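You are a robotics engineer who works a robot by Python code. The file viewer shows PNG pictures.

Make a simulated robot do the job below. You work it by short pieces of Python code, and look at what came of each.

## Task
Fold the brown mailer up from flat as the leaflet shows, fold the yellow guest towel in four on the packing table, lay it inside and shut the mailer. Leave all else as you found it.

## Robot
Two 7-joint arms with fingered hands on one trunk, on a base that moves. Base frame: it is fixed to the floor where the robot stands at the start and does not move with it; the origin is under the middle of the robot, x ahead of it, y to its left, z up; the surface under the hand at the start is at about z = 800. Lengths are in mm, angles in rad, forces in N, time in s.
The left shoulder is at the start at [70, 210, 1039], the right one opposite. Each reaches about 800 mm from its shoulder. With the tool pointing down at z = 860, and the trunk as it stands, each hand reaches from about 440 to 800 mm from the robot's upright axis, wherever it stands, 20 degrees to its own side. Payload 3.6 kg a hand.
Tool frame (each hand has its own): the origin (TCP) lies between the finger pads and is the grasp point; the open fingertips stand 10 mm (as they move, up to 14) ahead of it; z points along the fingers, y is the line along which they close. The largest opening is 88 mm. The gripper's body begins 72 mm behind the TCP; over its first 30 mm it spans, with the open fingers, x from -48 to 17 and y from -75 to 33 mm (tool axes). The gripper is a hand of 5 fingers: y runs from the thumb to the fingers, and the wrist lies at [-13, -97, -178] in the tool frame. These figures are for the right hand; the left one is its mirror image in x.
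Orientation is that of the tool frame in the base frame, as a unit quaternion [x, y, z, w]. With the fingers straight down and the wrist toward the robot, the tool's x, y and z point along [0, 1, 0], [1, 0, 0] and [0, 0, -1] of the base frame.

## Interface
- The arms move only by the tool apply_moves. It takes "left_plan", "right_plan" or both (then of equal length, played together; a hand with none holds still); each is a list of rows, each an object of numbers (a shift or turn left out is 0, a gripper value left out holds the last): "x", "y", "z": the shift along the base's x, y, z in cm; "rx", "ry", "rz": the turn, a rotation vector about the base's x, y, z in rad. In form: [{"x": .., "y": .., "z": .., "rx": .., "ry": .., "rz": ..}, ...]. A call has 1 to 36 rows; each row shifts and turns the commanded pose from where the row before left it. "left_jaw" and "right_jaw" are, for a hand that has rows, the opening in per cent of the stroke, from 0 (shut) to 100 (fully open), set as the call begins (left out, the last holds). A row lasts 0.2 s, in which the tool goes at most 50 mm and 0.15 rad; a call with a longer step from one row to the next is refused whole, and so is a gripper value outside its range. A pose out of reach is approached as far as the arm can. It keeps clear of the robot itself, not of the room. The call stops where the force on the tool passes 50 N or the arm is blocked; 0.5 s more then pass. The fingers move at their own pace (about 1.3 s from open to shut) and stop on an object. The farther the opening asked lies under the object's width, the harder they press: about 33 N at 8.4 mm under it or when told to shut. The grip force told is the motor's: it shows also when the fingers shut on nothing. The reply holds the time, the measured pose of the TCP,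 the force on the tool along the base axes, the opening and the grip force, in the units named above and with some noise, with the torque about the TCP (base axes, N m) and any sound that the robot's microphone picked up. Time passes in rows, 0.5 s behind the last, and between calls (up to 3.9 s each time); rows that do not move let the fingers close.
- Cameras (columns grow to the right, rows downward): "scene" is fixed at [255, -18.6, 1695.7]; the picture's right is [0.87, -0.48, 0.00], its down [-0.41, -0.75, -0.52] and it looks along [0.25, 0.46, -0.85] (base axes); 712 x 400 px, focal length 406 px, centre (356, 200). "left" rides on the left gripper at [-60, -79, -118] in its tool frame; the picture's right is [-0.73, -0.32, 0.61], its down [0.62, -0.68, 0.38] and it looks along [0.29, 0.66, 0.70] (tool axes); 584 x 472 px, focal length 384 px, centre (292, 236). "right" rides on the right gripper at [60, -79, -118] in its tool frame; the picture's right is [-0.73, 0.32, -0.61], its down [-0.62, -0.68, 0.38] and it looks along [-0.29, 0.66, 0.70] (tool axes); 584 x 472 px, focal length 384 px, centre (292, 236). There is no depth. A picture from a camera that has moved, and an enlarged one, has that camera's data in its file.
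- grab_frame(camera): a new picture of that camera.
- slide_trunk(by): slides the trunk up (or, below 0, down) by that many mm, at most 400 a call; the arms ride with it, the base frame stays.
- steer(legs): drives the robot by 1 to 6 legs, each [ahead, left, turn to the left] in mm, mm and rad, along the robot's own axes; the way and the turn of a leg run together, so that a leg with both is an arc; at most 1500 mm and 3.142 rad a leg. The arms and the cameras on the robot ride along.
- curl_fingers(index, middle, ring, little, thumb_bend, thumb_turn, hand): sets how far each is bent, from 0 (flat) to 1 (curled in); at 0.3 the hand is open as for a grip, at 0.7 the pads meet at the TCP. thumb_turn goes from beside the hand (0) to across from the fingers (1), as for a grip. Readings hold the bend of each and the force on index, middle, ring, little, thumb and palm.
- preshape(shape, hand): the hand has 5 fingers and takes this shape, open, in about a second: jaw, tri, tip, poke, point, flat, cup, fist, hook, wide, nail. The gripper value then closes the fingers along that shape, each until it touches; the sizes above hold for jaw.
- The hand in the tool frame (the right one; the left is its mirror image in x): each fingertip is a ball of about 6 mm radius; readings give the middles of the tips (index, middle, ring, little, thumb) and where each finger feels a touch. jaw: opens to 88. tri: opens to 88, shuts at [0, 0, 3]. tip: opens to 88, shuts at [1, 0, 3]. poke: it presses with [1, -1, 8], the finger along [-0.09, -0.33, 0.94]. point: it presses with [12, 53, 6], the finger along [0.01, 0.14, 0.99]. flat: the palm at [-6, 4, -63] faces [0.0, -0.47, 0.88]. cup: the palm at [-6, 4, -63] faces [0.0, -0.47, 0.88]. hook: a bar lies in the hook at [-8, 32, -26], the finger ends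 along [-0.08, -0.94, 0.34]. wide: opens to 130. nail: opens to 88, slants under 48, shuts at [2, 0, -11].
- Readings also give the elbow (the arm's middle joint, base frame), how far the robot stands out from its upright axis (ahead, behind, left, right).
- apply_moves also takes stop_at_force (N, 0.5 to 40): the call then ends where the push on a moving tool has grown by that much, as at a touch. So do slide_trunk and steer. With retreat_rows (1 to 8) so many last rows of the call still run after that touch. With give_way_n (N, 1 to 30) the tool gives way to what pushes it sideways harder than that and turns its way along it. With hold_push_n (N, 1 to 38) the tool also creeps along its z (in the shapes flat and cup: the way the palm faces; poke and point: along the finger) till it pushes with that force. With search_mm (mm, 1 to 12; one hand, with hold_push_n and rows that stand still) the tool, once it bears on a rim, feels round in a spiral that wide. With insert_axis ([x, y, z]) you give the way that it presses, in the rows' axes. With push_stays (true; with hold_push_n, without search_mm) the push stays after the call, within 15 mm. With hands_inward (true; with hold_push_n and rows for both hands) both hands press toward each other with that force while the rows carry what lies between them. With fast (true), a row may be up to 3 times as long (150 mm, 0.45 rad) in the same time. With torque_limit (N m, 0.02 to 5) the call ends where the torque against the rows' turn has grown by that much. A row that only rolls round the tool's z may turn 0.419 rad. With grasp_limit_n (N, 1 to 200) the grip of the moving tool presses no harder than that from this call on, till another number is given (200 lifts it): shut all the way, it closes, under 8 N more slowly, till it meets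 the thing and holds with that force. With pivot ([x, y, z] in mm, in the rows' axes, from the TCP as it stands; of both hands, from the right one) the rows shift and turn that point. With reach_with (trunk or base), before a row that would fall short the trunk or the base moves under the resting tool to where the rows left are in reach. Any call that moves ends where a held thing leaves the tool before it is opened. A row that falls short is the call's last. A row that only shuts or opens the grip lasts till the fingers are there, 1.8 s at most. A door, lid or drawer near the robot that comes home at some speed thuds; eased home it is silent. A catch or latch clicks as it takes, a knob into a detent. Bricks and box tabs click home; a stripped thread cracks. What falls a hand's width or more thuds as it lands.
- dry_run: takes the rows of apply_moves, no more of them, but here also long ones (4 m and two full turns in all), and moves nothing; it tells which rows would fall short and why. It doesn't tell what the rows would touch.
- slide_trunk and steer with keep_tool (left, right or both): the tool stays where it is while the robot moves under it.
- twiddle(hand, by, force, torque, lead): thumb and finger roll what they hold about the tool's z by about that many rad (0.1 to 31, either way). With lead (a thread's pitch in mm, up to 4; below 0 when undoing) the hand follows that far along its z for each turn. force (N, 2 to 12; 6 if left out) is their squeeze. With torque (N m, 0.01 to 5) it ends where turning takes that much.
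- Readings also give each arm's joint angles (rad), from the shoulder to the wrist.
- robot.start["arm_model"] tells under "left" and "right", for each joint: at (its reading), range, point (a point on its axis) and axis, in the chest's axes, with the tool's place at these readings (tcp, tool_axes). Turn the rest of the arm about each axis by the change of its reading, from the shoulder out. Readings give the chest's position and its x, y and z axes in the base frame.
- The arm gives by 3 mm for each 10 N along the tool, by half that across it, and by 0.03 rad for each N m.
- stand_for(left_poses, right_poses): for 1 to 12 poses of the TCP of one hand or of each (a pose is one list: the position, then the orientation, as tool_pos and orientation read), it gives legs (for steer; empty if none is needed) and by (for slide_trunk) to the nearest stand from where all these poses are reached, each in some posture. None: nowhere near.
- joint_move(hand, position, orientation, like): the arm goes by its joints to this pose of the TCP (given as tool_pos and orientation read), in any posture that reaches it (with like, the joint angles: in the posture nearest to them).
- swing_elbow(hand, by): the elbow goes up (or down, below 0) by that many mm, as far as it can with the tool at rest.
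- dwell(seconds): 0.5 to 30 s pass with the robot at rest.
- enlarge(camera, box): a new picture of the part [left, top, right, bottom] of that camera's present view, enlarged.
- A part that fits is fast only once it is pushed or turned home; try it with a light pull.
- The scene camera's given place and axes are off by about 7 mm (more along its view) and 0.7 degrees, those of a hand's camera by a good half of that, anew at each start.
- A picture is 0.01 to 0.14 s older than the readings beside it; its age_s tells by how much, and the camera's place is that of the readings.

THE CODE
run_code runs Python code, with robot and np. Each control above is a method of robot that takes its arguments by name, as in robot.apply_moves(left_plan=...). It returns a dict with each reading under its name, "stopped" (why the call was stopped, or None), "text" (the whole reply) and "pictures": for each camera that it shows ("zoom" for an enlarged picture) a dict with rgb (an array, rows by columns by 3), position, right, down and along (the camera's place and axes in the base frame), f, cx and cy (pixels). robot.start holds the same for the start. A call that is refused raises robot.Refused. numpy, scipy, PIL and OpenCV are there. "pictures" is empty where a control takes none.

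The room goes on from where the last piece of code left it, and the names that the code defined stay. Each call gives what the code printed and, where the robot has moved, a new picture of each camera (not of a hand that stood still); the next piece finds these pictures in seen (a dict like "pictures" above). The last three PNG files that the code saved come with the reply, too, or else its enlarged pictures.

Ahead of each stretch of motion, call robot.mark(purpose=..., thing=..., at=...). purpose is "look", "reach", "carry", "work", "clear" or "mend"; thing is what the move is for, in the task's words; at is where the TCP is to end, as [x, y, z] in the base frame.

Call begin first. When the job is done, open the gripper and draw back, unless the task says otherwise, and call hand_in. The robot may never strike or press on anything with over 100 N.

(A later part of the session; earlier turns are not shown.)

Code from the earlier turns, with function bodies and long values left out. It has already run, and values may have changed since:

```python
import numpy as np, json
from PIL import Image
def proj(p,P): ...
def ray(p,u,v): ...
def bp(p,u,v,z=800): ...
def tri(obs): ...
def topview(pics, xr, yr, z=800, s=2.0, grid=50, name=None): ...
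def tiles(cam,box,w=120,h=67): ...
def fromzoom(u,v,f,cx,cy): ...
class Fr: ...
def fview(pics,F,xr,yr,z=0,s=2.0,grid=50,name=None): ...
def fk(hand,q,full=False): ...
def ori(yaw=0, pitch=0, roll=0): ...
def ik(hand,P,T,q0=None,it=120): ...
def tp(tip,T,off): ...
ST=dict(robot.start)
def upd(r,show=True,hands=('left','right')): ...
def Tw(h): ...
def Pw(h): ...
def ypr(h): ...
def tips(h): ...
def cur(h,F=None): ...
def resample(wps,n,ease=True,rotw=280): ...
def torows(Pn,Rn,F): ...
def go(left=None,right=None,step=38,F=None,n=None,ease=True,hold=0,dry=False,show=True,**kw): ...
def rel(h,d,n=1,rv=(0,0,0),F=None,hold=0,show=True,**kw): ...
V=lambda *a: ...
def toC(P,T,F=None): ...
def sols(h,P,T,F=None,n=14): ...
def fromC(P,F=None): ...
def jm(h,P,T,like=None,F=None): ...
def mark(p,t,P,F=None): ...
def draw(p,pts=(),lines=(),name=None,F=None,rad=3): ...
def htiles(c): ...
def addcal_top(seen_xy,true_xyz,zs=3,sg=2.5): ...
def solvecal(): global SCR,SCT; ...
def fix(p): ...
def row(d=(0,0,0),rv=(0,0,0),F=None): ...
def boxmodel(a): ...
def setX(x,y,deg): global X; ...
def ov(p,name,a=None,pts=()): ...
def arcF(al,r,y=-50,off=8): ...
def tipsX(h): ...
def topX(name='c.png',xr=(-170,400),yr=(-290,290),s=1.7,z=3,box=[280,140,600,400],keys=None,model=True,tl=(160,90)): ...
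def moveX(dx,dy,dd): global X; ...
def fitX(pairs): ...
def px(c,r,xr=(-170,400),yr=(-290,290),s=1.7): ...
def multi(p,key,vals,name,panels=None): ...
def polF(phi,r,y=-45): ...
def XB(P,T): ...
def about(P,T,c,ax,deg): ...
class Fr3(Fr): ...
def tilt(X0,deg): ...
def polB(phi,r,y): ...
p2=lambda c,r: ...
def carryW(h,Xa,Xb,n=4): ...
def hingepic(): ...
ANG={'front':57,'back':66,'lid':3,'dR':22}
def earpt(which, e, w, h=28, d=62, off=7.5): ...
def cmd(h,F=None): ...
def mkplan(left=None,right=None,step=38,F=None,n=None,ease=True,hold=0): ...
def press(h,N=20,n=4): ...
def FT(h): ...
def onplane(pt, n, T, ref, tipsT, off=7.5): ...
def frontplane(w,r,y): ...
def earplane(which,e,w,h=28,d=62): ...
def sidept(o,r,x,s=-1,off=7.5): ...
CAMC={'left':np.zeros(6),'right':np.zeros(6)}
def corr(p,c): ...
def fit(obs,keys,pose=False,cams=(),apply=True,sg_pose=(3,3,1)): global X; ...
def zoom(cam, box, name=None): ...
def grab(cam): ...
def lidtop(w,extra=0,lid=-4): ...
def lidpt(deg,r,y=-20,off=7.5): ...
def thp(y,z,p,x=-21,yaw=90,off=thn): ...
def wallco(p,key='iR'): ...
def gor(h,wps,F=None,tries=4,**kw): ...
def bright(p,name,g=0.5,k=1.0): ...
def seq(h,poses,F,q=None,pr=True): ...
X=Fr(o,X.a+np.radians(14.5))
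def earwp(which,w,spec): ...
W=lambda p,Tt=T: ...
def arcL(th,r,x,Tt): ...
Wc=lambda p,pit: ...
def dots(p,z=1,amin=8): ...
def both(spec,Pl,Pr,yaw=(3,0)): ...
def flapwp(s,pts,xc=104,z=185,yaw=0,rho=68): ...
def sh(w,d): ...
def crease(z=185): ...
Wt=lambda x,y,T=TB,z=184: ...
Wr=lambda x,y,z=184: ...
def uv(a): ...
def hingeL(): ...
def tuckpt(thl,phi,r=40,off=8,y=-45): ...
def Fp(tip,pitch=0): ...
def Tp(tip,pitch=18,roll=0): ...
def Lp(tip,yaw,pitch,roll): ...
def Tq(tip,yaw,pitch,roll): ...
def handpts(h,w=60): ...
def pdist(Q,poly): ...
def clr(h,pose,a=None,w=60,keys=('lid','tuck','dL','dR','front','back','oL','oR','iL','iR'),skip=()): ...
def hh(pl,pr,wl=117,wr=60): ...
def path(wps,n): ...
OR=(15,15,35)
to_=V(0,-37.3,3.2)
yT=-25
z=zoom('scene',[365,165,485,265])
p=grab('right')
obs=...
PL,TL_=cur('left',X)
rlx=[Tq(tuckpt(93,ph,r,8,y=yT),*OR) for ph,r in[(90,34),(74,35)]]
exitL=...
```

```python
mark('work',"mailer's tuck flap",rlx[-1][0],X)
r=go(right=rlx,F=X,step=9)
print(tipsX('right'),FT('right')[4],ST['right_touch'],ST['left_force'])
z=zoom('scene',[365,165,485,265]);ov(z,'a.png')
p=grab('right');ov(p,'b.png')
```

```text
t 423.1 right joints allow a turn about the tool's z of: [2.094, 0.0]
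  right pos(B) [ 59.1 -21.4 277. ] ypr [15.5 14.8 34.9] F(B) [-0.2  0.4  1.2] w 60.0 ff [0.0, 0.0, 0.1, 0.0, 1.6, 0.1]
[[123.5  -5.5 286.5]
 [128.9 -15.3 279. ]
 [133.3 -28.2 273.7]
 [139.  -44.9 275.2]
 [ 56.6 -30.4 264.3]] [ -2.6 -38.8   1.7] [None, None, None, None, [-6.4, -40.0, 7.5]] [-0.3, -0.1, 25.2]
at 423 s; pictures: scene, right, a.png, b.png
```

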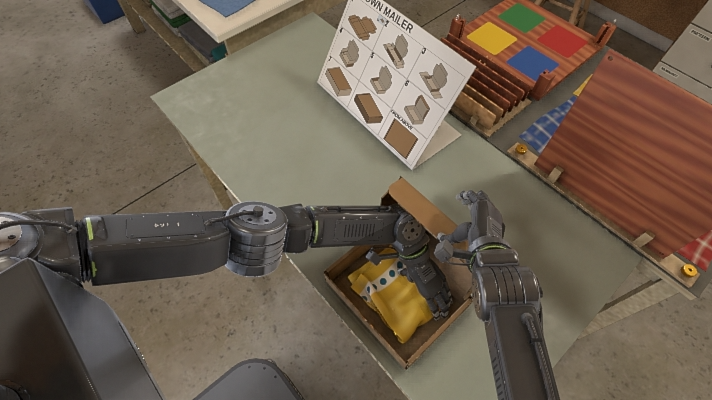

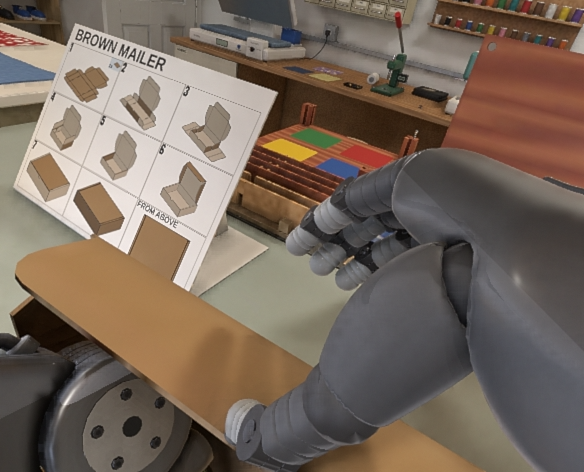

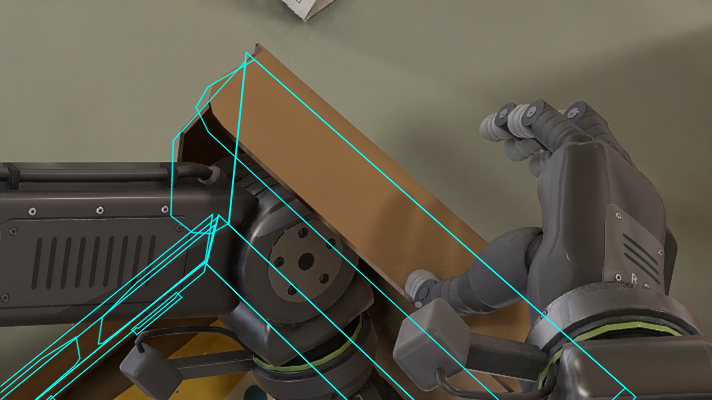

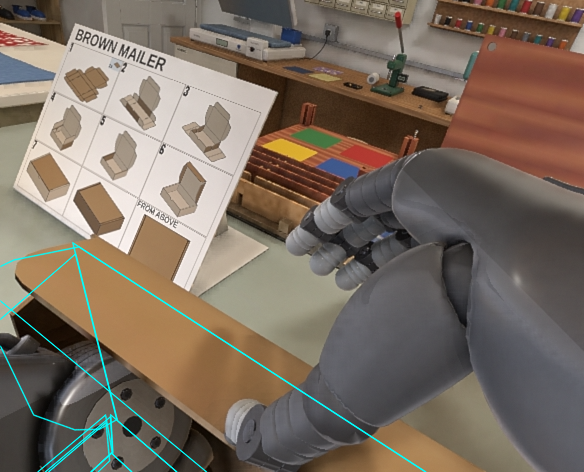

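```python
obs=[(p,None,(97,237),'lid',2),(z,None,(258,44),'lid',2),(p,None,(100,355),'tuck',(3,4)),(p,None,(200,424),'tuck',(3,4)),(z,None,(300,200),'tuck',(3,4))]
fit(obs,['lid','tuck'],apply=True)
mark('clear',"mailer",exitL[-1][0],X)
pl=mkplan(left=exitL,F=X,step=30)
n=len(pl['left_plan'])
pr=mkplan(right=[Tq(tuckpt(89.5,60,34,8,y=yT),*OR)],F=X,n=4,ease=False)['right_plan']
pl['right_plan']=pr+[{}]*(n-4)
print(n,robot.dry_run(**pl)['text'][:40])
r=upd(robot.apply_moves(**pl))
print(tipsX('right'),FT('right')[4],ST['right_touch'])
z=zoom('scene',[310,160,540,375]);ov(z,'a.png')
p=grab('right');ov(p,'b.png')
pL=grab('left');ov(pL,'c.png')
```

```text
{'lid': 3.8, 'tuck': 80.2} pose [0. 0. 0.] 0.0 {}
res [3.6 2.8 0.4 1.9 1.4]
15 every row is in reach
left fingertips at
STOPPED: stopped in row 4 (left hand): the held thing left the tool; the commanded pose is now the measured one
t 424.3 left joints allow a turn about the tool's z of: [0.349, -0.349] | right joints allow a turn about the tool's z of: [2.094, 0.0] | stopped in row 4 (left hand): the held thing left the tool; the commanded pose is now the measured one
  left pos(B) [  2.5 -39.8  25.8] ypr [-93.4  -1.1   9.1] F(B) [ 0.  -0.7 -0.6] w 118.0 ff [0.1, 0.0, 0.0, 0.1, 0.0, 0.1]
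  right pos(B) [ 71.2 -23.3 280.5] ypr [15.4 14.8 35.1] F(B) [-0.3  0.4  1.7] w 56.2 ff [0.0, 0.1, 0.1, 0.1, 1.1, 0.0]
[[135.6  -7.6 290. ]
 [141.  -17.3 282.5]
 [145.4 -30.2 277.1]
 [151.  -46.9 278.6]
 [ 71.5 -28.  270.7]] [  1.3 -34.3   2.2] [None, None, None, None, [-4.3, -37.2, 8.5]]
at 424 s; pictures: scene, right, left, a.png, b.png, c.png
```

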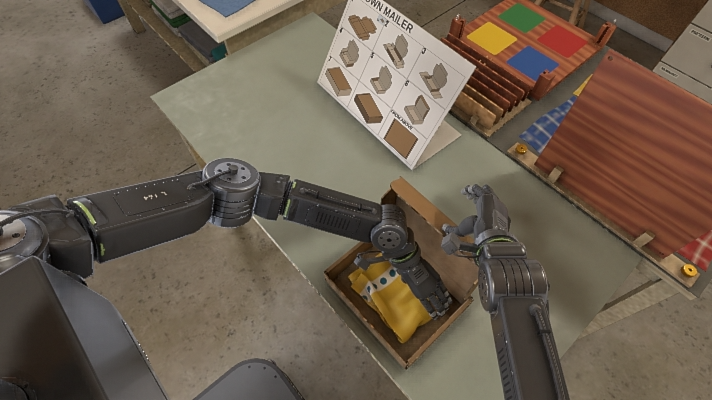

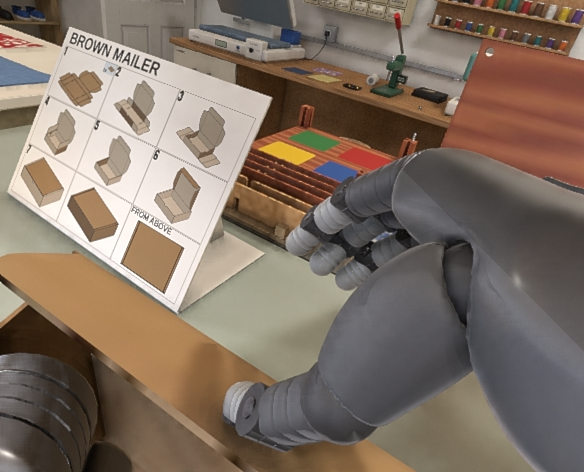

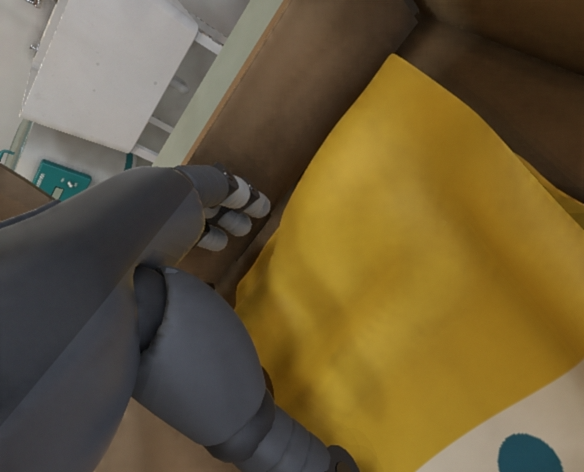

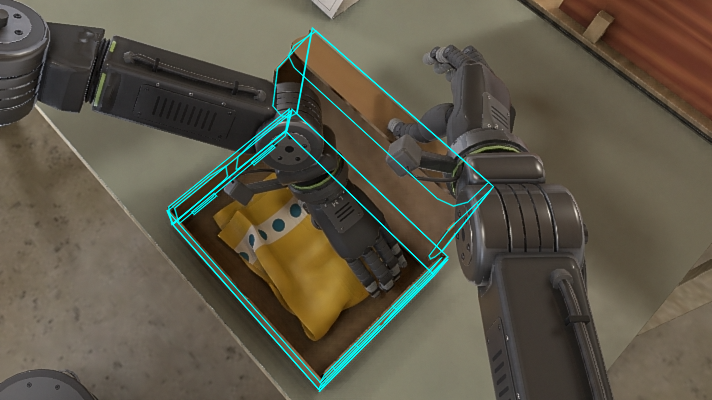

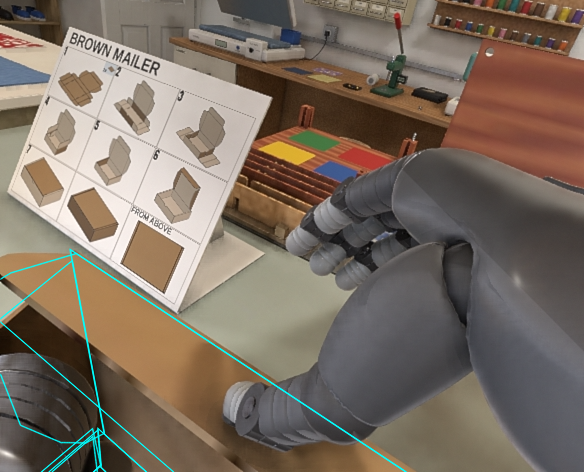

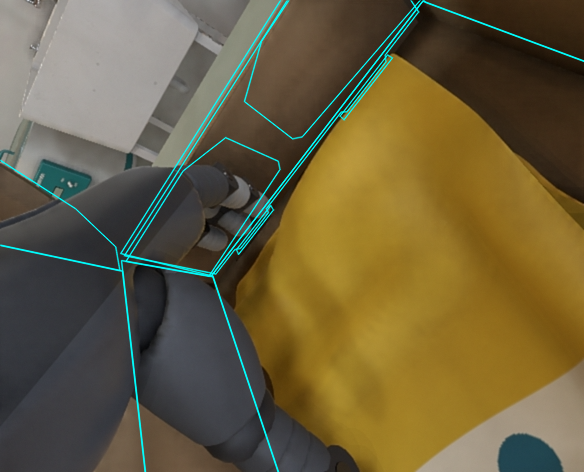

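```python
r=gor('left',exitL[1:],X,step=32)
obs=[(p,None,(80,255),'lid',2),(p,None,(100,358),'tuck',(3,4)),(p,None,(200,436),'tuck',(3,4))]
z=zoom('scene',[310,160,540,375]);Image.fromarray(z['rgb']).save('a.png')
p=grab('right');ov(p,'b.png')
pL=grab('left');ov(pL,'c.png')
print(ST['right_force'],ST['right_finger forces'])
```

```text
t 427.4 left joints allow a turn about the tool's z of: [1.222, -3.316]
  left pos(B) [-42.9 236.5 129.5] ypr [-79.5   0.1  -0.5] F(B) [ 0.   0.  -0.2] w 117.3 ff [0.0, 0.0, 0.0, 0.1, 0.0, 0.1]
[0.3, -0.4, 2.3] [0.0, 0.0, 0.0, 0.0, 1.5, 0.0]
at 427 s; pictures: scene, right, left, a.png, b.png, c.png
```

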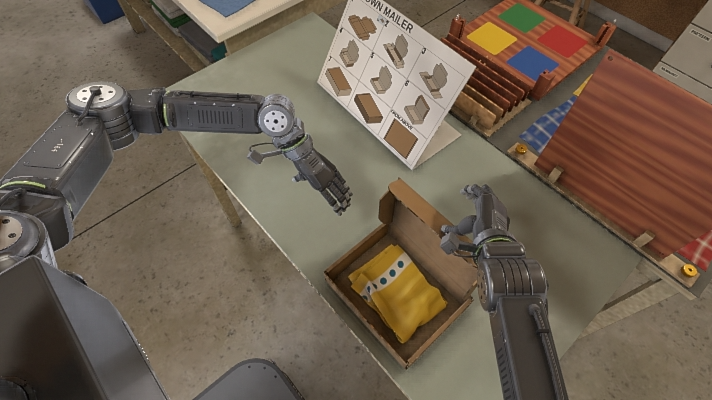

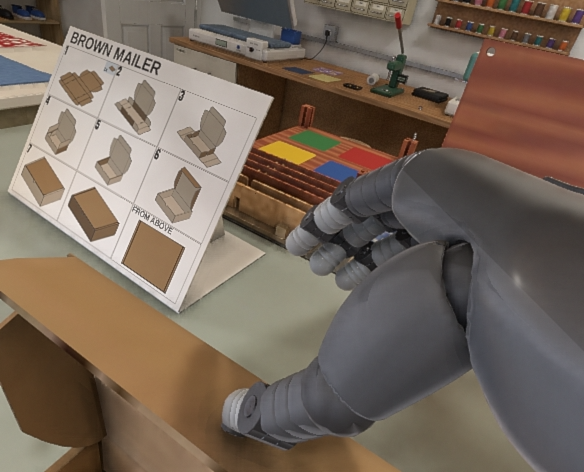

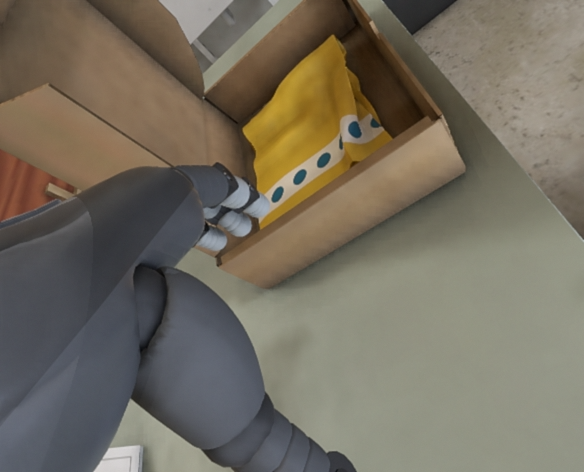

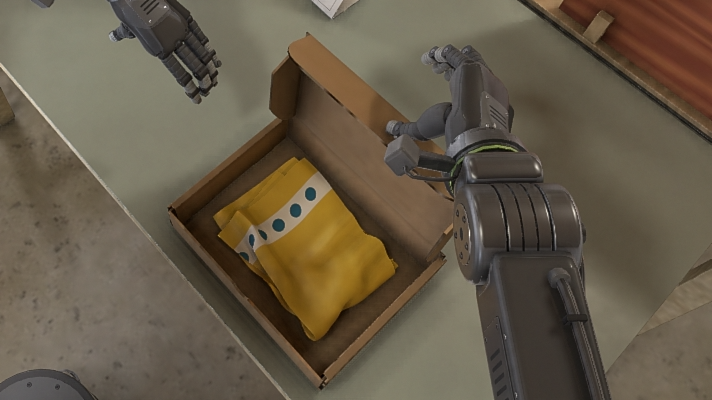

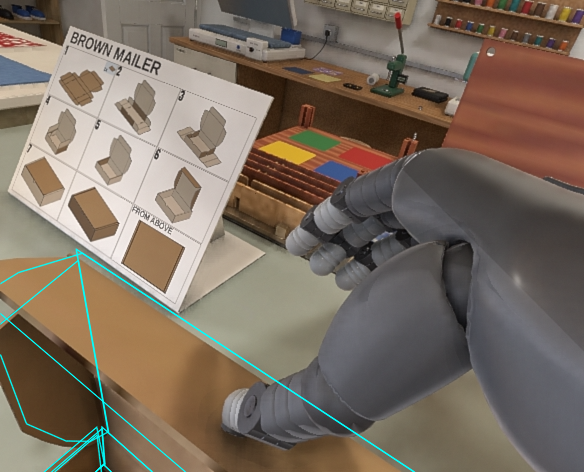

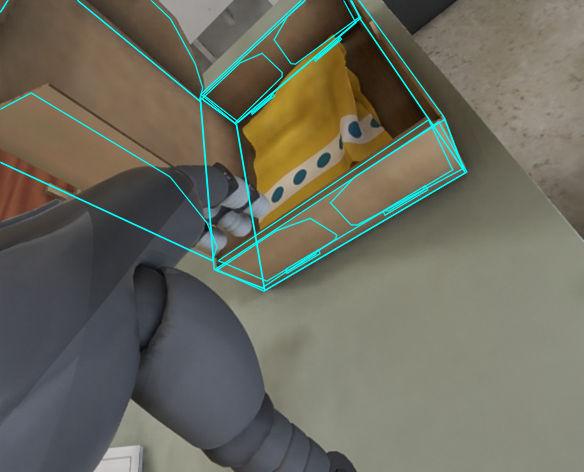

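```python
z5=zoom('scene',[335,230,460,355],'a.png')
ANG.update(tuck=58,lid=5)
obs=[(p,None,(76,256),'lid',2),(z,None,(308,33),'lid',2),(p,None,(100,362),'tuck',(3,4)),(p,None,(200,440),'tuck',(3,4)),(z,None,(340,100),'tuck',(3,4)),
(pL,None,(48,85),'dL',4),(z,None,(272,74),'dL',4),(pL,None,(443,119),'front',2),(pL,None,(466,170),'base',3),(pL,None,(270,288),'base',2),(z,None,(170,209),'front',2),(z,None,(322,386),'front',1),(z,None,(443,256),'back',1)]
fit(obs,['lid','tuck','dL','front'],pose=True,apply=True,sg_pose=(2,2,0.7))
for uv_ in[(213,218),(217,236),(300,157),(384,241),(398,265),(313,341),(283,305),(250,268)]:
    d=ray(z,*uv_);t=(X.w([0,0,8])[2]-z['position'][2])/d[2];print(uv_,np.round(X.l(z['position']+t*d)))
ov(pL,'c.png')
```

```text
{'lid': 5.1, 'tuck': 56.1, 'dL': 92.5, 'front': 88.8} pose [-2.6 -0.7  0. ] -0.07 {}
res [5.1 1.  1.1 1.5 2.5 2.7 2.2 1.  1.6 3.1 2.2 2.4 5. ]
(213, 218) [-53.  99.   8.]
(217, 236) [-65.  79.   8.]
(300, 157) [84. 87.  8.]
(384, 241) [ 83. -60.   8.]
(398, 265) [ 73. -91.   8.]
(313, 341) [-64. -85.   8.]
(283, 305) [-62. -34.   8.]
(250, 268) [-61.  24.   8.]
at 427 s; pictures: a.png, c.png
```

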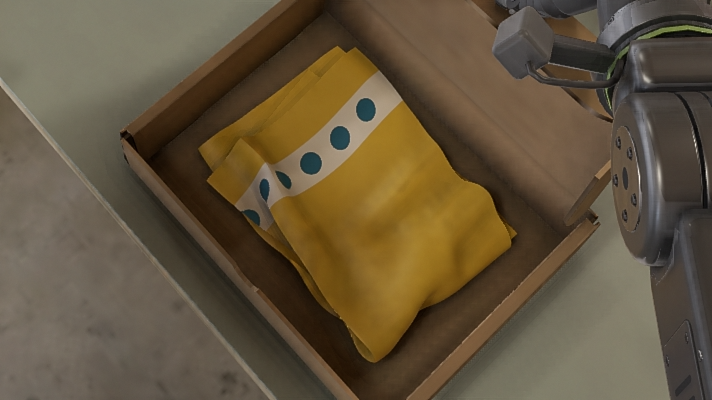

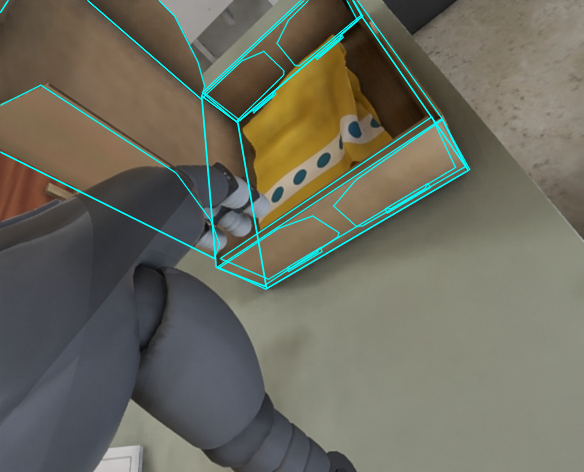

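```python
print(tipsX('right')[4])
yT=-27
def Lw(al,ph,r,pitch,off=7.5): return Tq(tuckpt(180-al,ph,r,off,y=yT),15,pitch,35)
low1=[Lw(al,ph,r,pt) for al,ph,r,pt in[(85,66,32,15),(77,70,32,16),(69,71,31.5,17),(61,71,31,18),(53,71,30.5,19),(45,71,30,20)]]
mark('work',"mailer's lid",low1[-1][0],X)
r=gor('right',low1,X,step=20)
print(tipsX('right'),FT('right')[4],ST['right_touch'])
ANG.update(lid=49,tuck=71)
z=zoom('scene',[310,200,520,385]);ov(z,'a.png')
p=grab('right');ov(p,'b.png')
pL=grab('left');ov(pL,'c.png')
```

```text
[ 72.6 -24.3 269.4]
t 429.8 right joints allow a turn about the tool's z of: [3.142, -6.283]
  right pos(B) [-64.4 -21.8 203.8] ypr [15.3 19.8 35.1] F(B) [-0.6 -0.1  1.7] w 58.6 ff [0.1, 0.0, 0.0, 0.0, 1.6, 0.1]
[[  1.6  -4.8 216.3]
 [  7.7 -14.3 209. ]
 [ 12.5 -27.2 203.7]
 [ 18.1 -43.8 205.3]
 [-62.3 -26.5 190. ]] [  0.  -36.7   1.8] [None, None, None, None, [-4.5, -40.0, 8.6]]
at 430 s; pictures: scene, right, a.png, b.png, c.png
```

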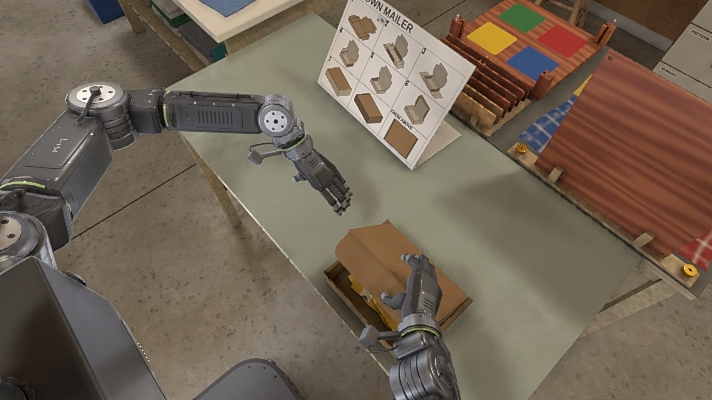

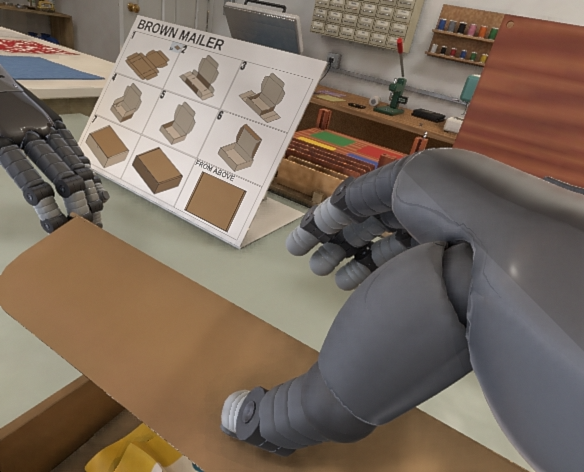

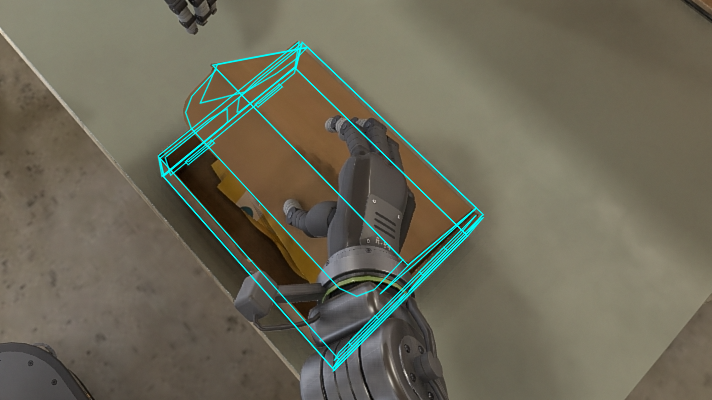

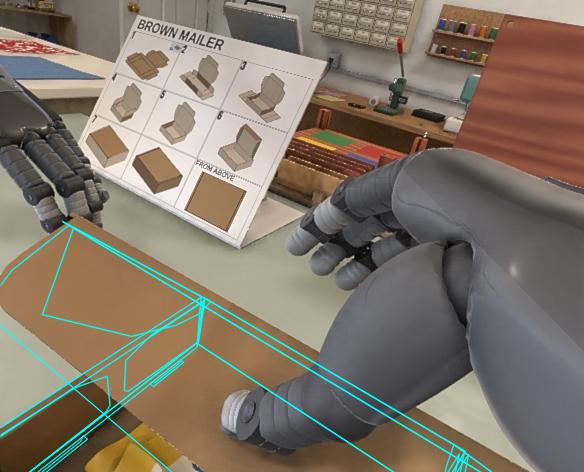

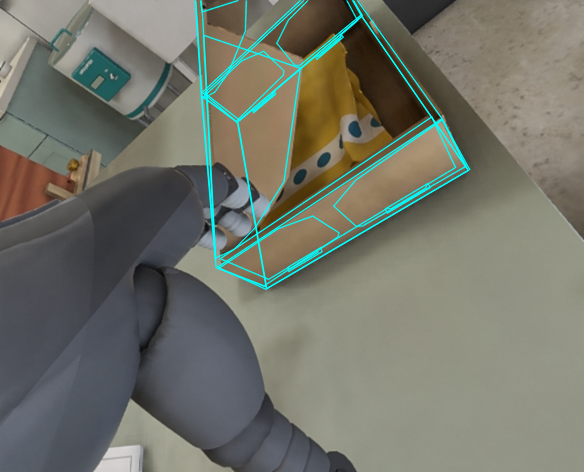

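```python
obs=[(p,None,(76,216),'lid',2),(z,None,(216,64),'lid',2),(p,None,(100,387),'tuck',(3,4)),(p,None,(190,458),'tuck',(3,4)),(z,None,(240,200),'tuck',(3,4)),(pL,None,(300,66),'dL',4)]
fit(obs,['lid','tuck'],apply=True)
za=zoom('scene',[430,275,490,335],'a.png')
zb=zoom('left',[180,120,400,300],'b.png')
```

```text
{'lid': 48.6, 'tuck': 51.5} pose [0. 0. 0.] 0.0 {}
res [ 5.8  2.3  1.8  2.4 10.9  1. ]
at 430 s; pictures: a.png, b.png
```

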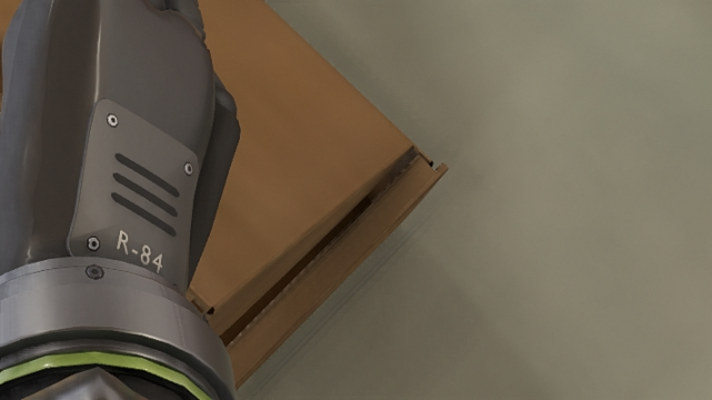

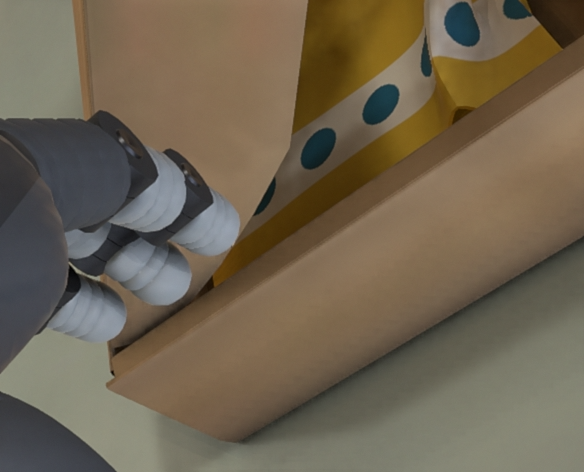

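```python
ANG.update(tuck=63,lid=48.5)
lt=FT('left')[4];print(lt)
low2=[Lw(al,ph,r,pt) for al,ph,r,pt in[(38,71,30,22),(31,71,29.5,24),(25,71,29,25)]]
fin3=[Lw(al,ph,r,pt) for al,ph,r,pt in[(21,82,28,25),(18,94,27,25),(16,103,26,25),(11,103,26,25)]]
for o in[(0,20,-25),(-10,15,-20),(0,12,-25),(0,15,-35),(10,15,-30)]:
    fin=Lp(V(111,-15,44),*o)
    wl=[(V(70,215,150),ori(-55,5,-6)),(V(160,130,140),ori(-22+o[0],12,-15)),(fin[0]+V(18,15,45),fin[1]),fin]
    print(o,np.round(fin[0]),seq('left',wl,X,pr=False),clr('left',fin,dict(lid=69,tuck=68),117),[hh(fin,q) for q in(low2[-1],fin3[-1])])
print(seq('right',low2+fin3,X,pr=False))
for (al,ph),q in zip([(25,71),(21,82),(18,94),(16,103),(11,103)],[low2[-1]]+fin3): print(al,ph,clr('right',q,dict(lid=94-al,tuck=ph)))
```

```text
[  0.7 -65.3  -6.8]
(0, 20, -25) [174. -19.  61.] [(np.float64(0.0), np.float64(0.5)), (np.float64(0.0), np.float64(0.78)), (np.float64(0.0), np.float64(0.47)), (np.float64(0.0), np.float64(0.41))] [(0.8, 'back', 'thumb1'), (0.8, 'lid', 'thumb1'), (42.4, 'dL', 'wrist')] [(33, 'cam', 'f-23'), (39, 'cam', 'fm')]
(-10, 15, -20) [174. -29.  55.] [(np.float64(0.0), np.float64(0.5)), (np.float64(0.0), np.float64(0.69)), (np.float64(0.0), np.float64(0.43)), (np.float64(0.0), np.float64(0.37))] [(3.4, 'back', 'thumb1'), (3.4, 'lid', 'thumb1'), (62.1, 'dL', 'wrist')] [(42, 'cam', 'fm'), (48, 'cam', 'fm')]
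(0, 12, -25) [176. -19.  52.] [(np.float64(0.0), np.float64(0.5)), (np.float64(0.0), np.float64(0.78)), (np.float64(0.0), np.float64(0.44)), (np.float64(0.0), np.float64(0.38))] [(3.4, 'back', 'thumb1'), (3.4, 'lid', 'thumb1'), (57.1, 'dL', 'wrist')] [(51, 'cam', 'fm'), (58, 'cam', 'fm')]
(0, 15, -35) [175. -19.  56.] [(np.float64(0.0), np.float64(0.5)), (np.float64(0.0), np.float64(0.78)), (np.float64(0.0), np.float64(0.49)), (np.float64(0.0), np.float64(0.42))] [(2.6, 'back', 'thumb1'), (2.6, 'lid', 'thumb1'), (29.6, 'dL', 'wrist')] [(53, 'cam', 'f-9'), (59, 'cam', 'fm')]
(10, 15, -30) [175.  -8.  56.] [(np.float64(0.0), np.float64(0.5)), (np.float64(0.0), np.float64(0.75)), (np.float64(0.0), np.float64(0.48)), (np.float64(0.0), np.float64(0.42))] [(0.9, 'back', 'thumb1'), (0.9, 'lid', 'thumb1'), (41.2, 'dL', 'wrist')] [(45, 'cam', 'f-23'), (52, 'cam', 'fm')]
[(np.float64(0.0), np.float64(0.34)), (np.float64(0.0), np.float64(0.34)), (np.float64(0.0), np.float64(0.36)), (np.float64(0.0), np.float64(0.41)), (np.float64(0.0), np.float64(0.45)), (np.float64(0.0), np.float64(0.48)), (np.float64(0.0), np.float64(0.52))]
25 71 [(-0.7, 'tuck', 'thumb1'), (17.7, 'lid', 'f-23'), (35.8, 'dR', 'palm')]
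21 82 [(-1.0, 'tuck', 'thumb1'), (11.9, 'lid', 'f-23'), (28.6, 'dR', 'palm')]
18 94 [(-1.3, 'tuck', 'thumb1'), (7.8, 'lid', 'f-23'), (23.2, 'dR', 'palm')]
16 103 [(-1.5, 'tuck', 'thumb1'), (6.0, 'lid', 'f-23'), (20.2, 'front', 'thumb1')]
11 103 [(-1.5, 'tuck', 'thumb1'), (0.2, 'lid', 'f-23'), (4.6, 'front', 'thumb1')]
at 430 s; pictures: none, as the robot has not moved
```

```python
finL=Lp(V(109.5,-20,44),0,12,-25)
wl=[(V(70,215,150),ori(-55,5,-6)),(V(160,125,138),ori(-22,12,-15)),(finL[0]+V(16,22,42),finL[1]),(finL[0]+V(6,2,6),finL[1]),finL]
pl=mkplan(left=wl,F=X,step=34);n=len(pl['left_plan'])
pr=mkplan(right=low2,F=X,n=7)['right_plan']
pl['right_plan']=pr+[{}]*(n-7)
for i,ps in enumerate(path([cur('left',X)]+wl,n)):
    al=np.interp(i,[0,7],[45,25]);print(i,np.round(ps[0]),clr('left',ps,dict(lid=94-al,tuck=68),117)[:2],hh(ps,low2[-1]))
print(n,robot.dry_run(**pl)['text'][:40])
mark('work',"mailer's lid",low2[-1][0],X)
r=upd(robot.apply_moves(**pl))
print(tipsX('right'),tipsX('left')[4],ST['right_touch'])
ANG.update(lid=68,tuck=66)
z=zoom('scene',[310,200,520,385]);ov(z,'a.png')
p=grab('right');ov(p,'b.png')
pL=grab('left');ov(pL,'c.png')
```

```text
0 [ -6. 239. 130.] [(50.2, 'dL', 'f5'), (51.6, 'lid', 'f5')] (174, 'f5', 'f5')
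1 [ 12. 234. 134.] [(46.6, 'dL', 'f5'), (46.6, 'lid', 'f5')] (176, 'f5', 'f5')
2 [ 30. 228. 139.] [(54.7, 'dL', 'f5'), (54.7, 'lid', 'f5')] (181, 'f5', 'f5')
3 [ 48. 222. 144.] [(70.2, 'dL', 'f5'), (70.2, 'lid', 'f5')] (190, 'f5', 'f5')
4 [ 66. 216. 149.] [(87.9, 'dL', 'f5'), (87.9, 'lid', 'f5')] (202, 'f5', 'f5')
5 [ 83. 202. 148.] [(97.8, 'dL', 'f5'), (97.8, 'lid', 'f5')] (209, 'f5', 'f5')
6 [ 99. 186. 146.] [(104.5, 'oL', 'f5'), (105.0, 'back', 'f5')] (217, 'f5', 'f5')
7 [116. 169. 144.] [(102.3, 'dL', 'thumb1'), (102.3, 'lid', 'thumb1')] (212, 'cam', 'f5')
8 [132. 153. 142.] [(86.0, 'dL', 'thumb1'), (86.0, 'lid', 'thumb1')] (192, 'cam', 'f5')
9 [149. 136. 140.] [(72.4, 'dL', 'thumb1'), (72.4, 'lid', 'thumb1')] (175, 'cam', 'f5')
10 [162. 117. 135.] [(59.6, 'dL', 'thumb1'), (59.6, 'lid', 'thumb1')] (155, 'cam', 'f5')
11 [169.  89. 125.] [(48.4, 'lid', 'thumb1'), (49.0, 'dL', 'thumb1')] (130, 'cam', 'f5')
12 [175.  61. 116.] [(41.7, 'lid', 'thumb1'), (42.6, 'back', 'thumb1')] (107, 'cam', 'fm')
13 [182.  34. 106.] [(35.4, 'back', 'thumb1'), (35.4, 'lid', 'thumb1')] (90, 'cam', 'fm')
14 [189.   6.  97.] [(30.5, 'back', 'thumb1'), (30.5, 'lid', 'thumb1')] (80, 'cam', 'fm')
15 [186. -12.  76.] [(15.0, 'back', 'thumb1'), (15.0, 'lid', 'thumb1')] (66, 'cam', 'fm')
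16 [175. -24.  52.] [(1.9, 'back', 'thumb1'), (1.9, 'lid', 'thumb1')] (49, 'cam', 'fm')
16 every row is in reach
left fingertips at
t 433.7 left joints allow a turn about the tool's z of: [0.175, -0.698] | right joints allow a turn about the tool's z of: [1.92, -5.236]
  left pos(B) [139.9 -28.6  52.2] ypr [  0.2  12.  -24.7] F(B) [ 0.4 -0.1  0. ] w 117.3 ff [0.0, 0.1, 0.1, 0.0, 0.1, 0.0]
  right pos(B) [-100.9  -25.7  142. ] ypr [15.3 24.6 35. ] F(B) [-1.8  0.3  0.7] w 61.8 ff [0.1, 0.0, 0.0, 0.1, 1.6, 0.0]
[[-36.   -8.8 157.2]
 [-29.4 -18.3 150.3]
 [-24.1 -31.  145.1]
 [-18.7 -47.7 146.8]
 [-97.8 -29.4 124.2]] [110.  -22.9  44.4] [None, None, None, None, [-5.5, -40.2, 8.5]]
at 434 s; pictures: scene, right, left, a.png, b.png, c.png
```

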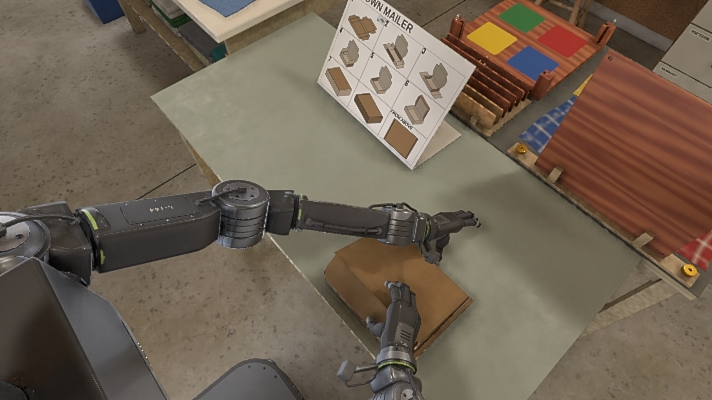

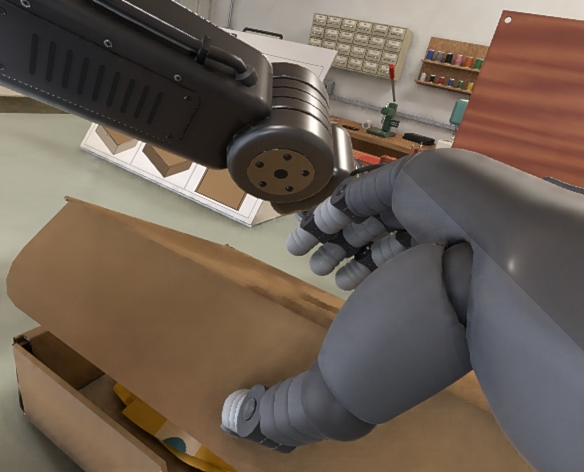

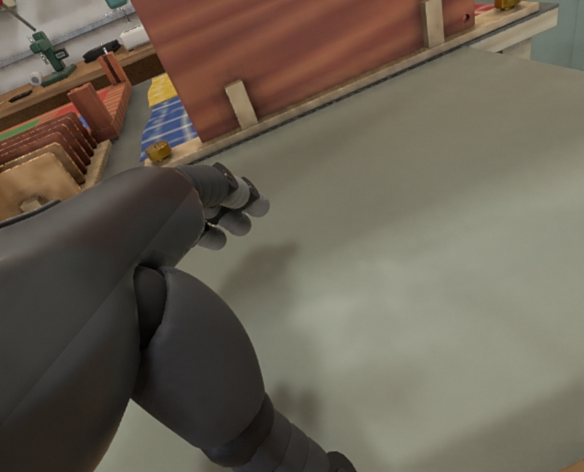

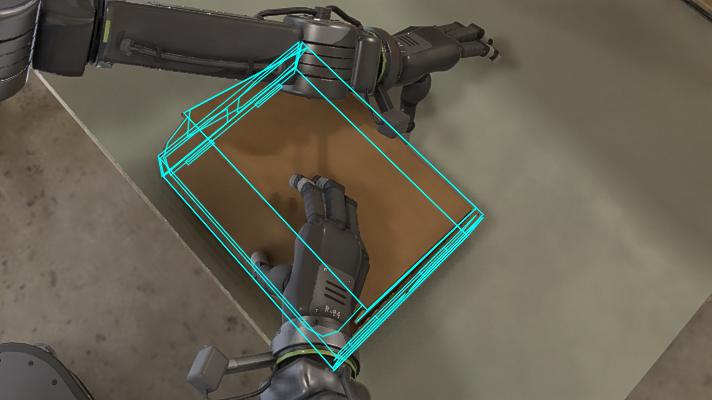

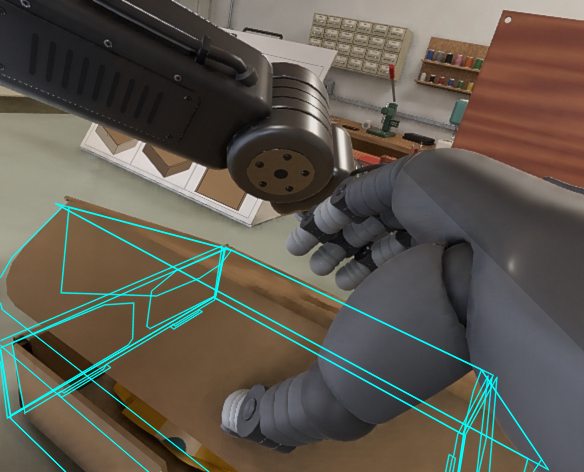

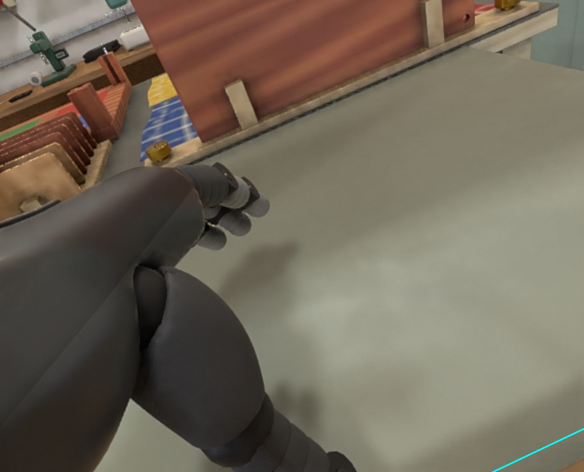

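```python
zr=zoom('right',[0,300,210,470]);bright(zr,'a.png',0.7)
zs=zoom('scene',[315,240,415,330]);bright(zs,'b.png',0.7)
zt=zoom('scene',[400,235,490,335]);bright(zt,'c.png',0.7)
print(CAMC)
```

```text
{'left': array([ 6.89879807e-03,  1.97563200e-03, -1.62360573e-03,  1.32035003e+00,
       -4.90165533e+00, -4.38563098e+00]), 'right': array([ 3.47649937e-03,  2.02458737e-03,  6.13856643e-03, -1.49587122e+00,
       -5.76589247e+00,  7.60163782e-01])}
at 434 s; pictures: a.png, b.png, c.png
```

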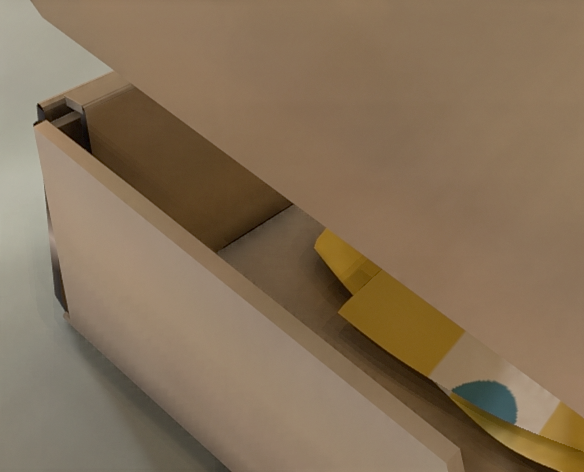

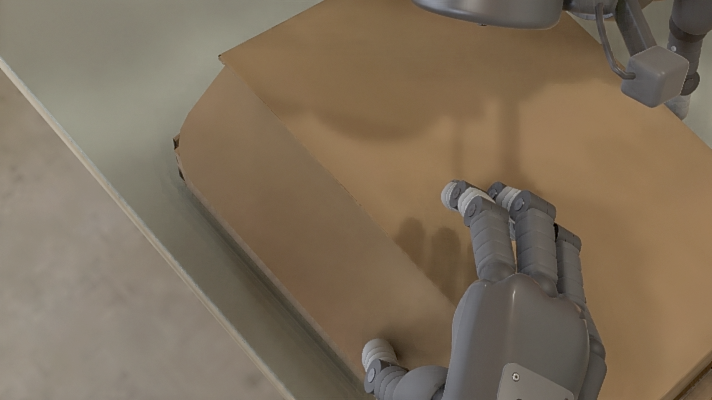

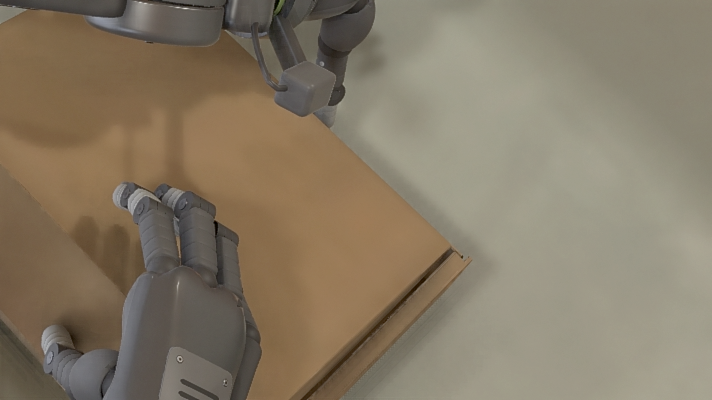

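```python
obs=[(zr,'r',(41,124),'front',2),(zr,'r',(66,317),'front',3),(zr,'r',(300,330),'front',(1,2)),(zr,'r',(300,205),'tuck',(3,4)),(zr,'r',(500,355),'tuck',(3,4)),
(p,'r',(66,199),'lid',2),(p,'r',(227,245),'back',2),(zs,None,(220,56),'lid',2),(zs,None,(270,262),'tuck',(3,4)),(zs,None,(330,333),'tuck',(3,4)),(zt,None,(452,250),'lid',0),(zt,None,(463,257),'back',1),(zs,None,(183,178),'front',3)]
fit(obs,['lid','tuck','front','back'],pose=True,cams=('r',),apply=False)
fit(obs,['lid','tuck','front'],pose=True,apply=False)
fit(obs[:7],['lid','tuck'],pose=True,apply=False,sg_pose=(6,6,1))
print(ANG)
```

```text
{'lid': 62.3, 'tuck': 69.7, 'front': 88.1, 'back': 90.8} pose [1.4 1.4 0. ] -0.01 {'r': (array([-0.21, -0.13,  0.24]), array([-4.3,  0.1, -2.9]))}
res [1.7 0.7 0.1 0.3 0.4 1.7 1.6 1.7 0.4 0.6 1.5 1.4 2.3]
{'lid': 67.1, 'tuck': 59.6, 'front': 93.8} pose [0.7 0.6 0. ] -0.59 {}
res [3.3 5.2 0.1 2.1 2.5 2.9 1.9 5.9 0.2 0.4 3.9 4.  1.9]
{'lid': 67.9, 'tuck': 59.6} pose [ 6.6 -0.2  0. ] 0.61 {}
res [2.  1.2 0.1 0.4 0.6 1.3 1.2]
{'front': 88.82672676183263, 'back': 86, 'lid': 68, 'dR': 92.35301666614754, 'ebR': 90, 'efR': 90, 'oR': 90, 'sR': 88, 'iR': 92, 'efL': 90, 'ebL': 90, 'oL': 90, 'sL': 88, 'iL': 92, 'dL': 92.45022111998715, 'tuck': 66}
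at 434 s; pictures: none, as the robot has not moved
```

```python
def Lx(al,ph,r,pitch,dx): return Tq(tuckpt(180-al,ph,r,7,y=-29)+V(dx,0,0),15,pitch,35)
w3=[Lx(24,80,35,25,4),Lx(21.5,93,34,24,6),Lx(19.5,104,33,23,8)]
for q in w3: print(np.round(q[0]+q[1]@to_,1))
mark('work',"mailer's tuck flap",w3[-1][0],X)
r=go(right=w3,F=X,step=8)
print(tipsX('right'),tipsX('left')[4],ST['right_touch'],ST['left_force'],ST['left_finger forces'])
z=zoom('scene',[310,200,520,385]);bright(z,'a.png',0.7)
p=grab('right');bright(p,'b.png',0.7)
```

```text
[-93.5 -29.  111.8]
[-86.7 -29.   99.3]
[-79.7 -29.   91. ]
t 435.5 right joints allow a turn about the tool's z of: [2.094, -5.236]
  right pos(B) [-82.4 -26.2 108.4] ypr [15.2 22.8 35.1] F(B) [-4.8  1.1  2.6] w 58.9 ff [0.0, 0.0, 0.0, 0.0, 5.6, 0.1]
[[-1.700e+01 -9.300e+00  1.226e+02]
 [-1.060e+01 -1.880e+01  1.155e+02]
 [-5.500e+00 -3.160e+01  1.103e+02]
 [-1.000e-01 -4.830e+01  1.119e+02]
 [-8.130e+01 -2.970e+01  9.290e+01]] [112.4 -23.9  43.5] [None, None, None, None, [-0.6, -35.2, 3.9]] [5.8, 1.1, -1.2] [0.0, 0.0, 0.1, 0.0, 4.9, 0.1]
at 436 s; pictures: scene, right, left, a.png, b.png
```

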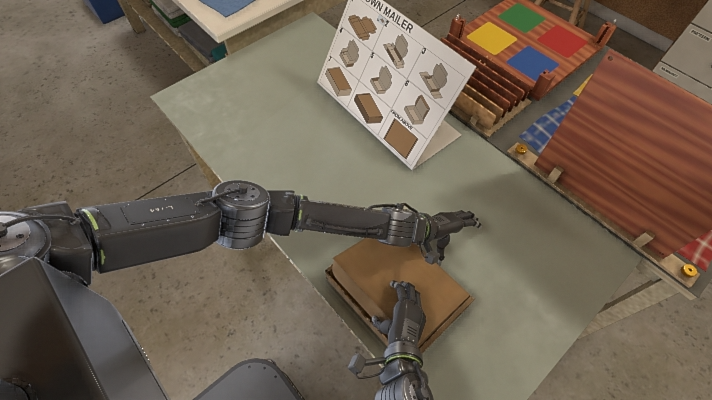

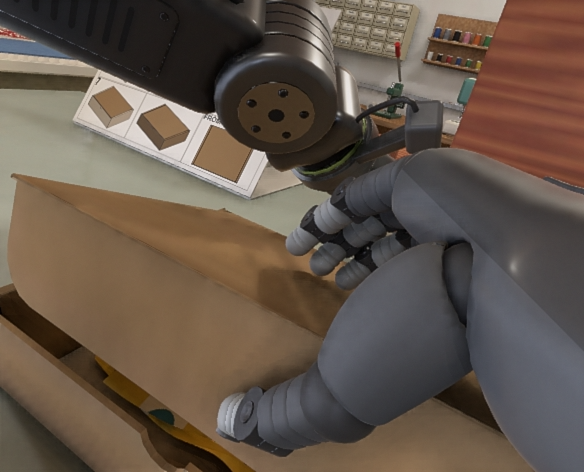

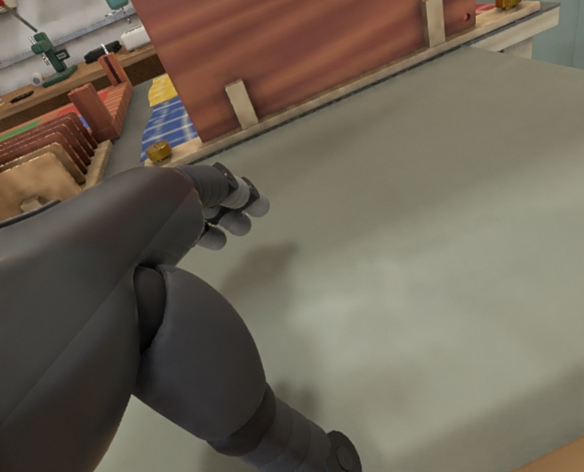

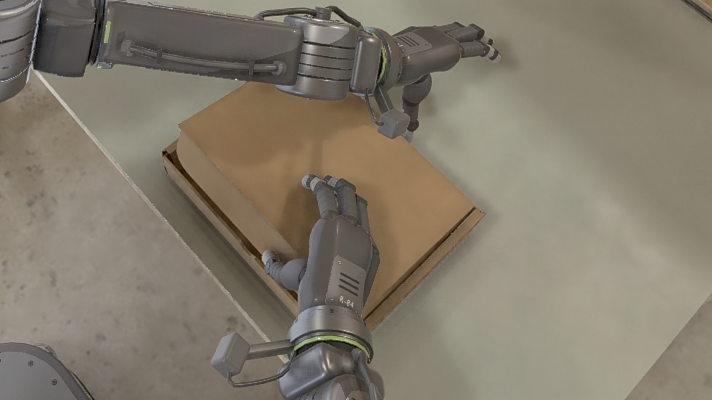

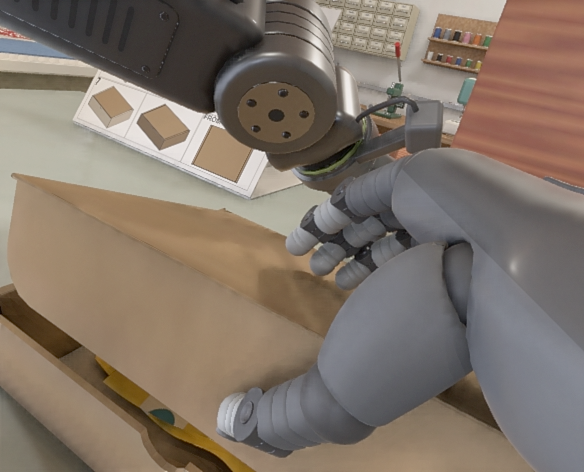

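```python
zs=zoom('scene',[315,240,415,330]);bright(zs,'b.png',0.7)
zr=zoom('right',[0,270,250,472]);bright(zr,'a.png',0.7)
ANG.update(lid=74,tuck=95)
obs=[(p,'r',(14,175),'lid',2),(p,'r',(222,209),'back',2),(p,'r',(60,371),'front',(1,2)),(p,'r',(120,417),'front',(1,2)),(p,'r',(100,356),'tuck',(3,4)),(p,'r',(220,445),'tuck',(3,4)),(p,'r',(150,241),'tuck',(0,7)),(p,'r',(300,324),'tuck',(0,7)),
(z,None,(179,125),'lid',2),(z,None,(163,155),'front',2),(z,None,(476,207),'lid',0),(z,None,(482,211),'back',1),(z,None,(230,229),'front',(1,2)),(z,None,(230,219),'tuck',(3,4))]
fit(obs,['lid','tuck','front'],pose=True,cams=('r',),apply=False,sg_pose=(6,6,2))
```

```text
{'lid': 72.8, 'tuck': 95.6, 'front': 93.0} pose [0.6 0.5 0. ] 0.63 {'r': (array([-0.3 , -0.08,  0.07]), array([-2.7,  1.8, -2.8]))}
res [2.4 1.5 1.  0.5 0.4 0.1 1.3 0.1 1.1 1.  1.4 1.3 0.5 0.4]
at 438 s; pictures: b.png, a.png
```

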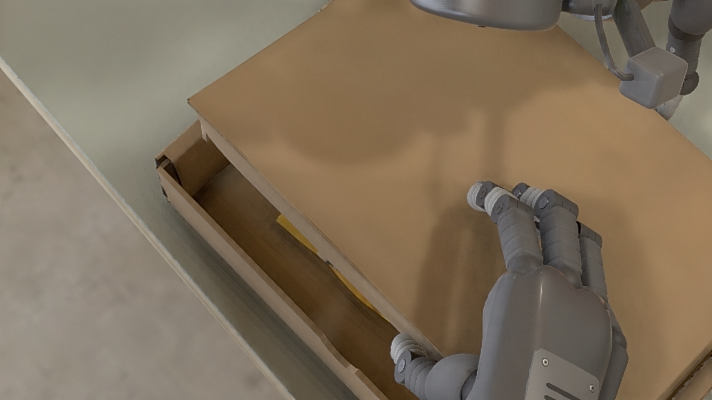

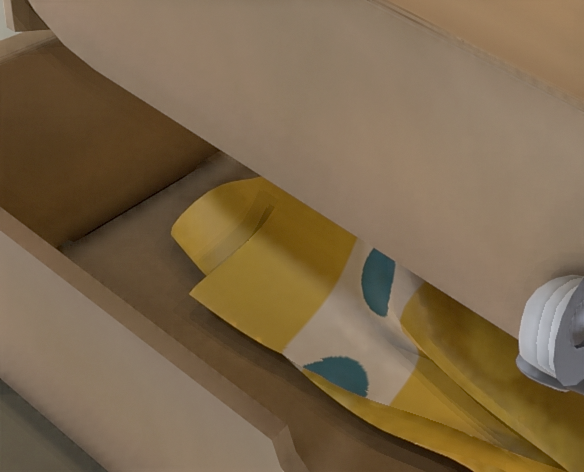

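```python
z=zoom('scene',[310,200,520,385]);bright(z,'a.png',0.7)
p=grab('right');bright(p,'b.png',0.7)
rr=robot.grab_frame(camera='right');print(rr.keys());print(rr['text'][:1500])
```

```text
dict_keys(['stopped', 'text', 'taken', 'pictures'])
taken
at 441 s; pictures: a.png, b.png
```

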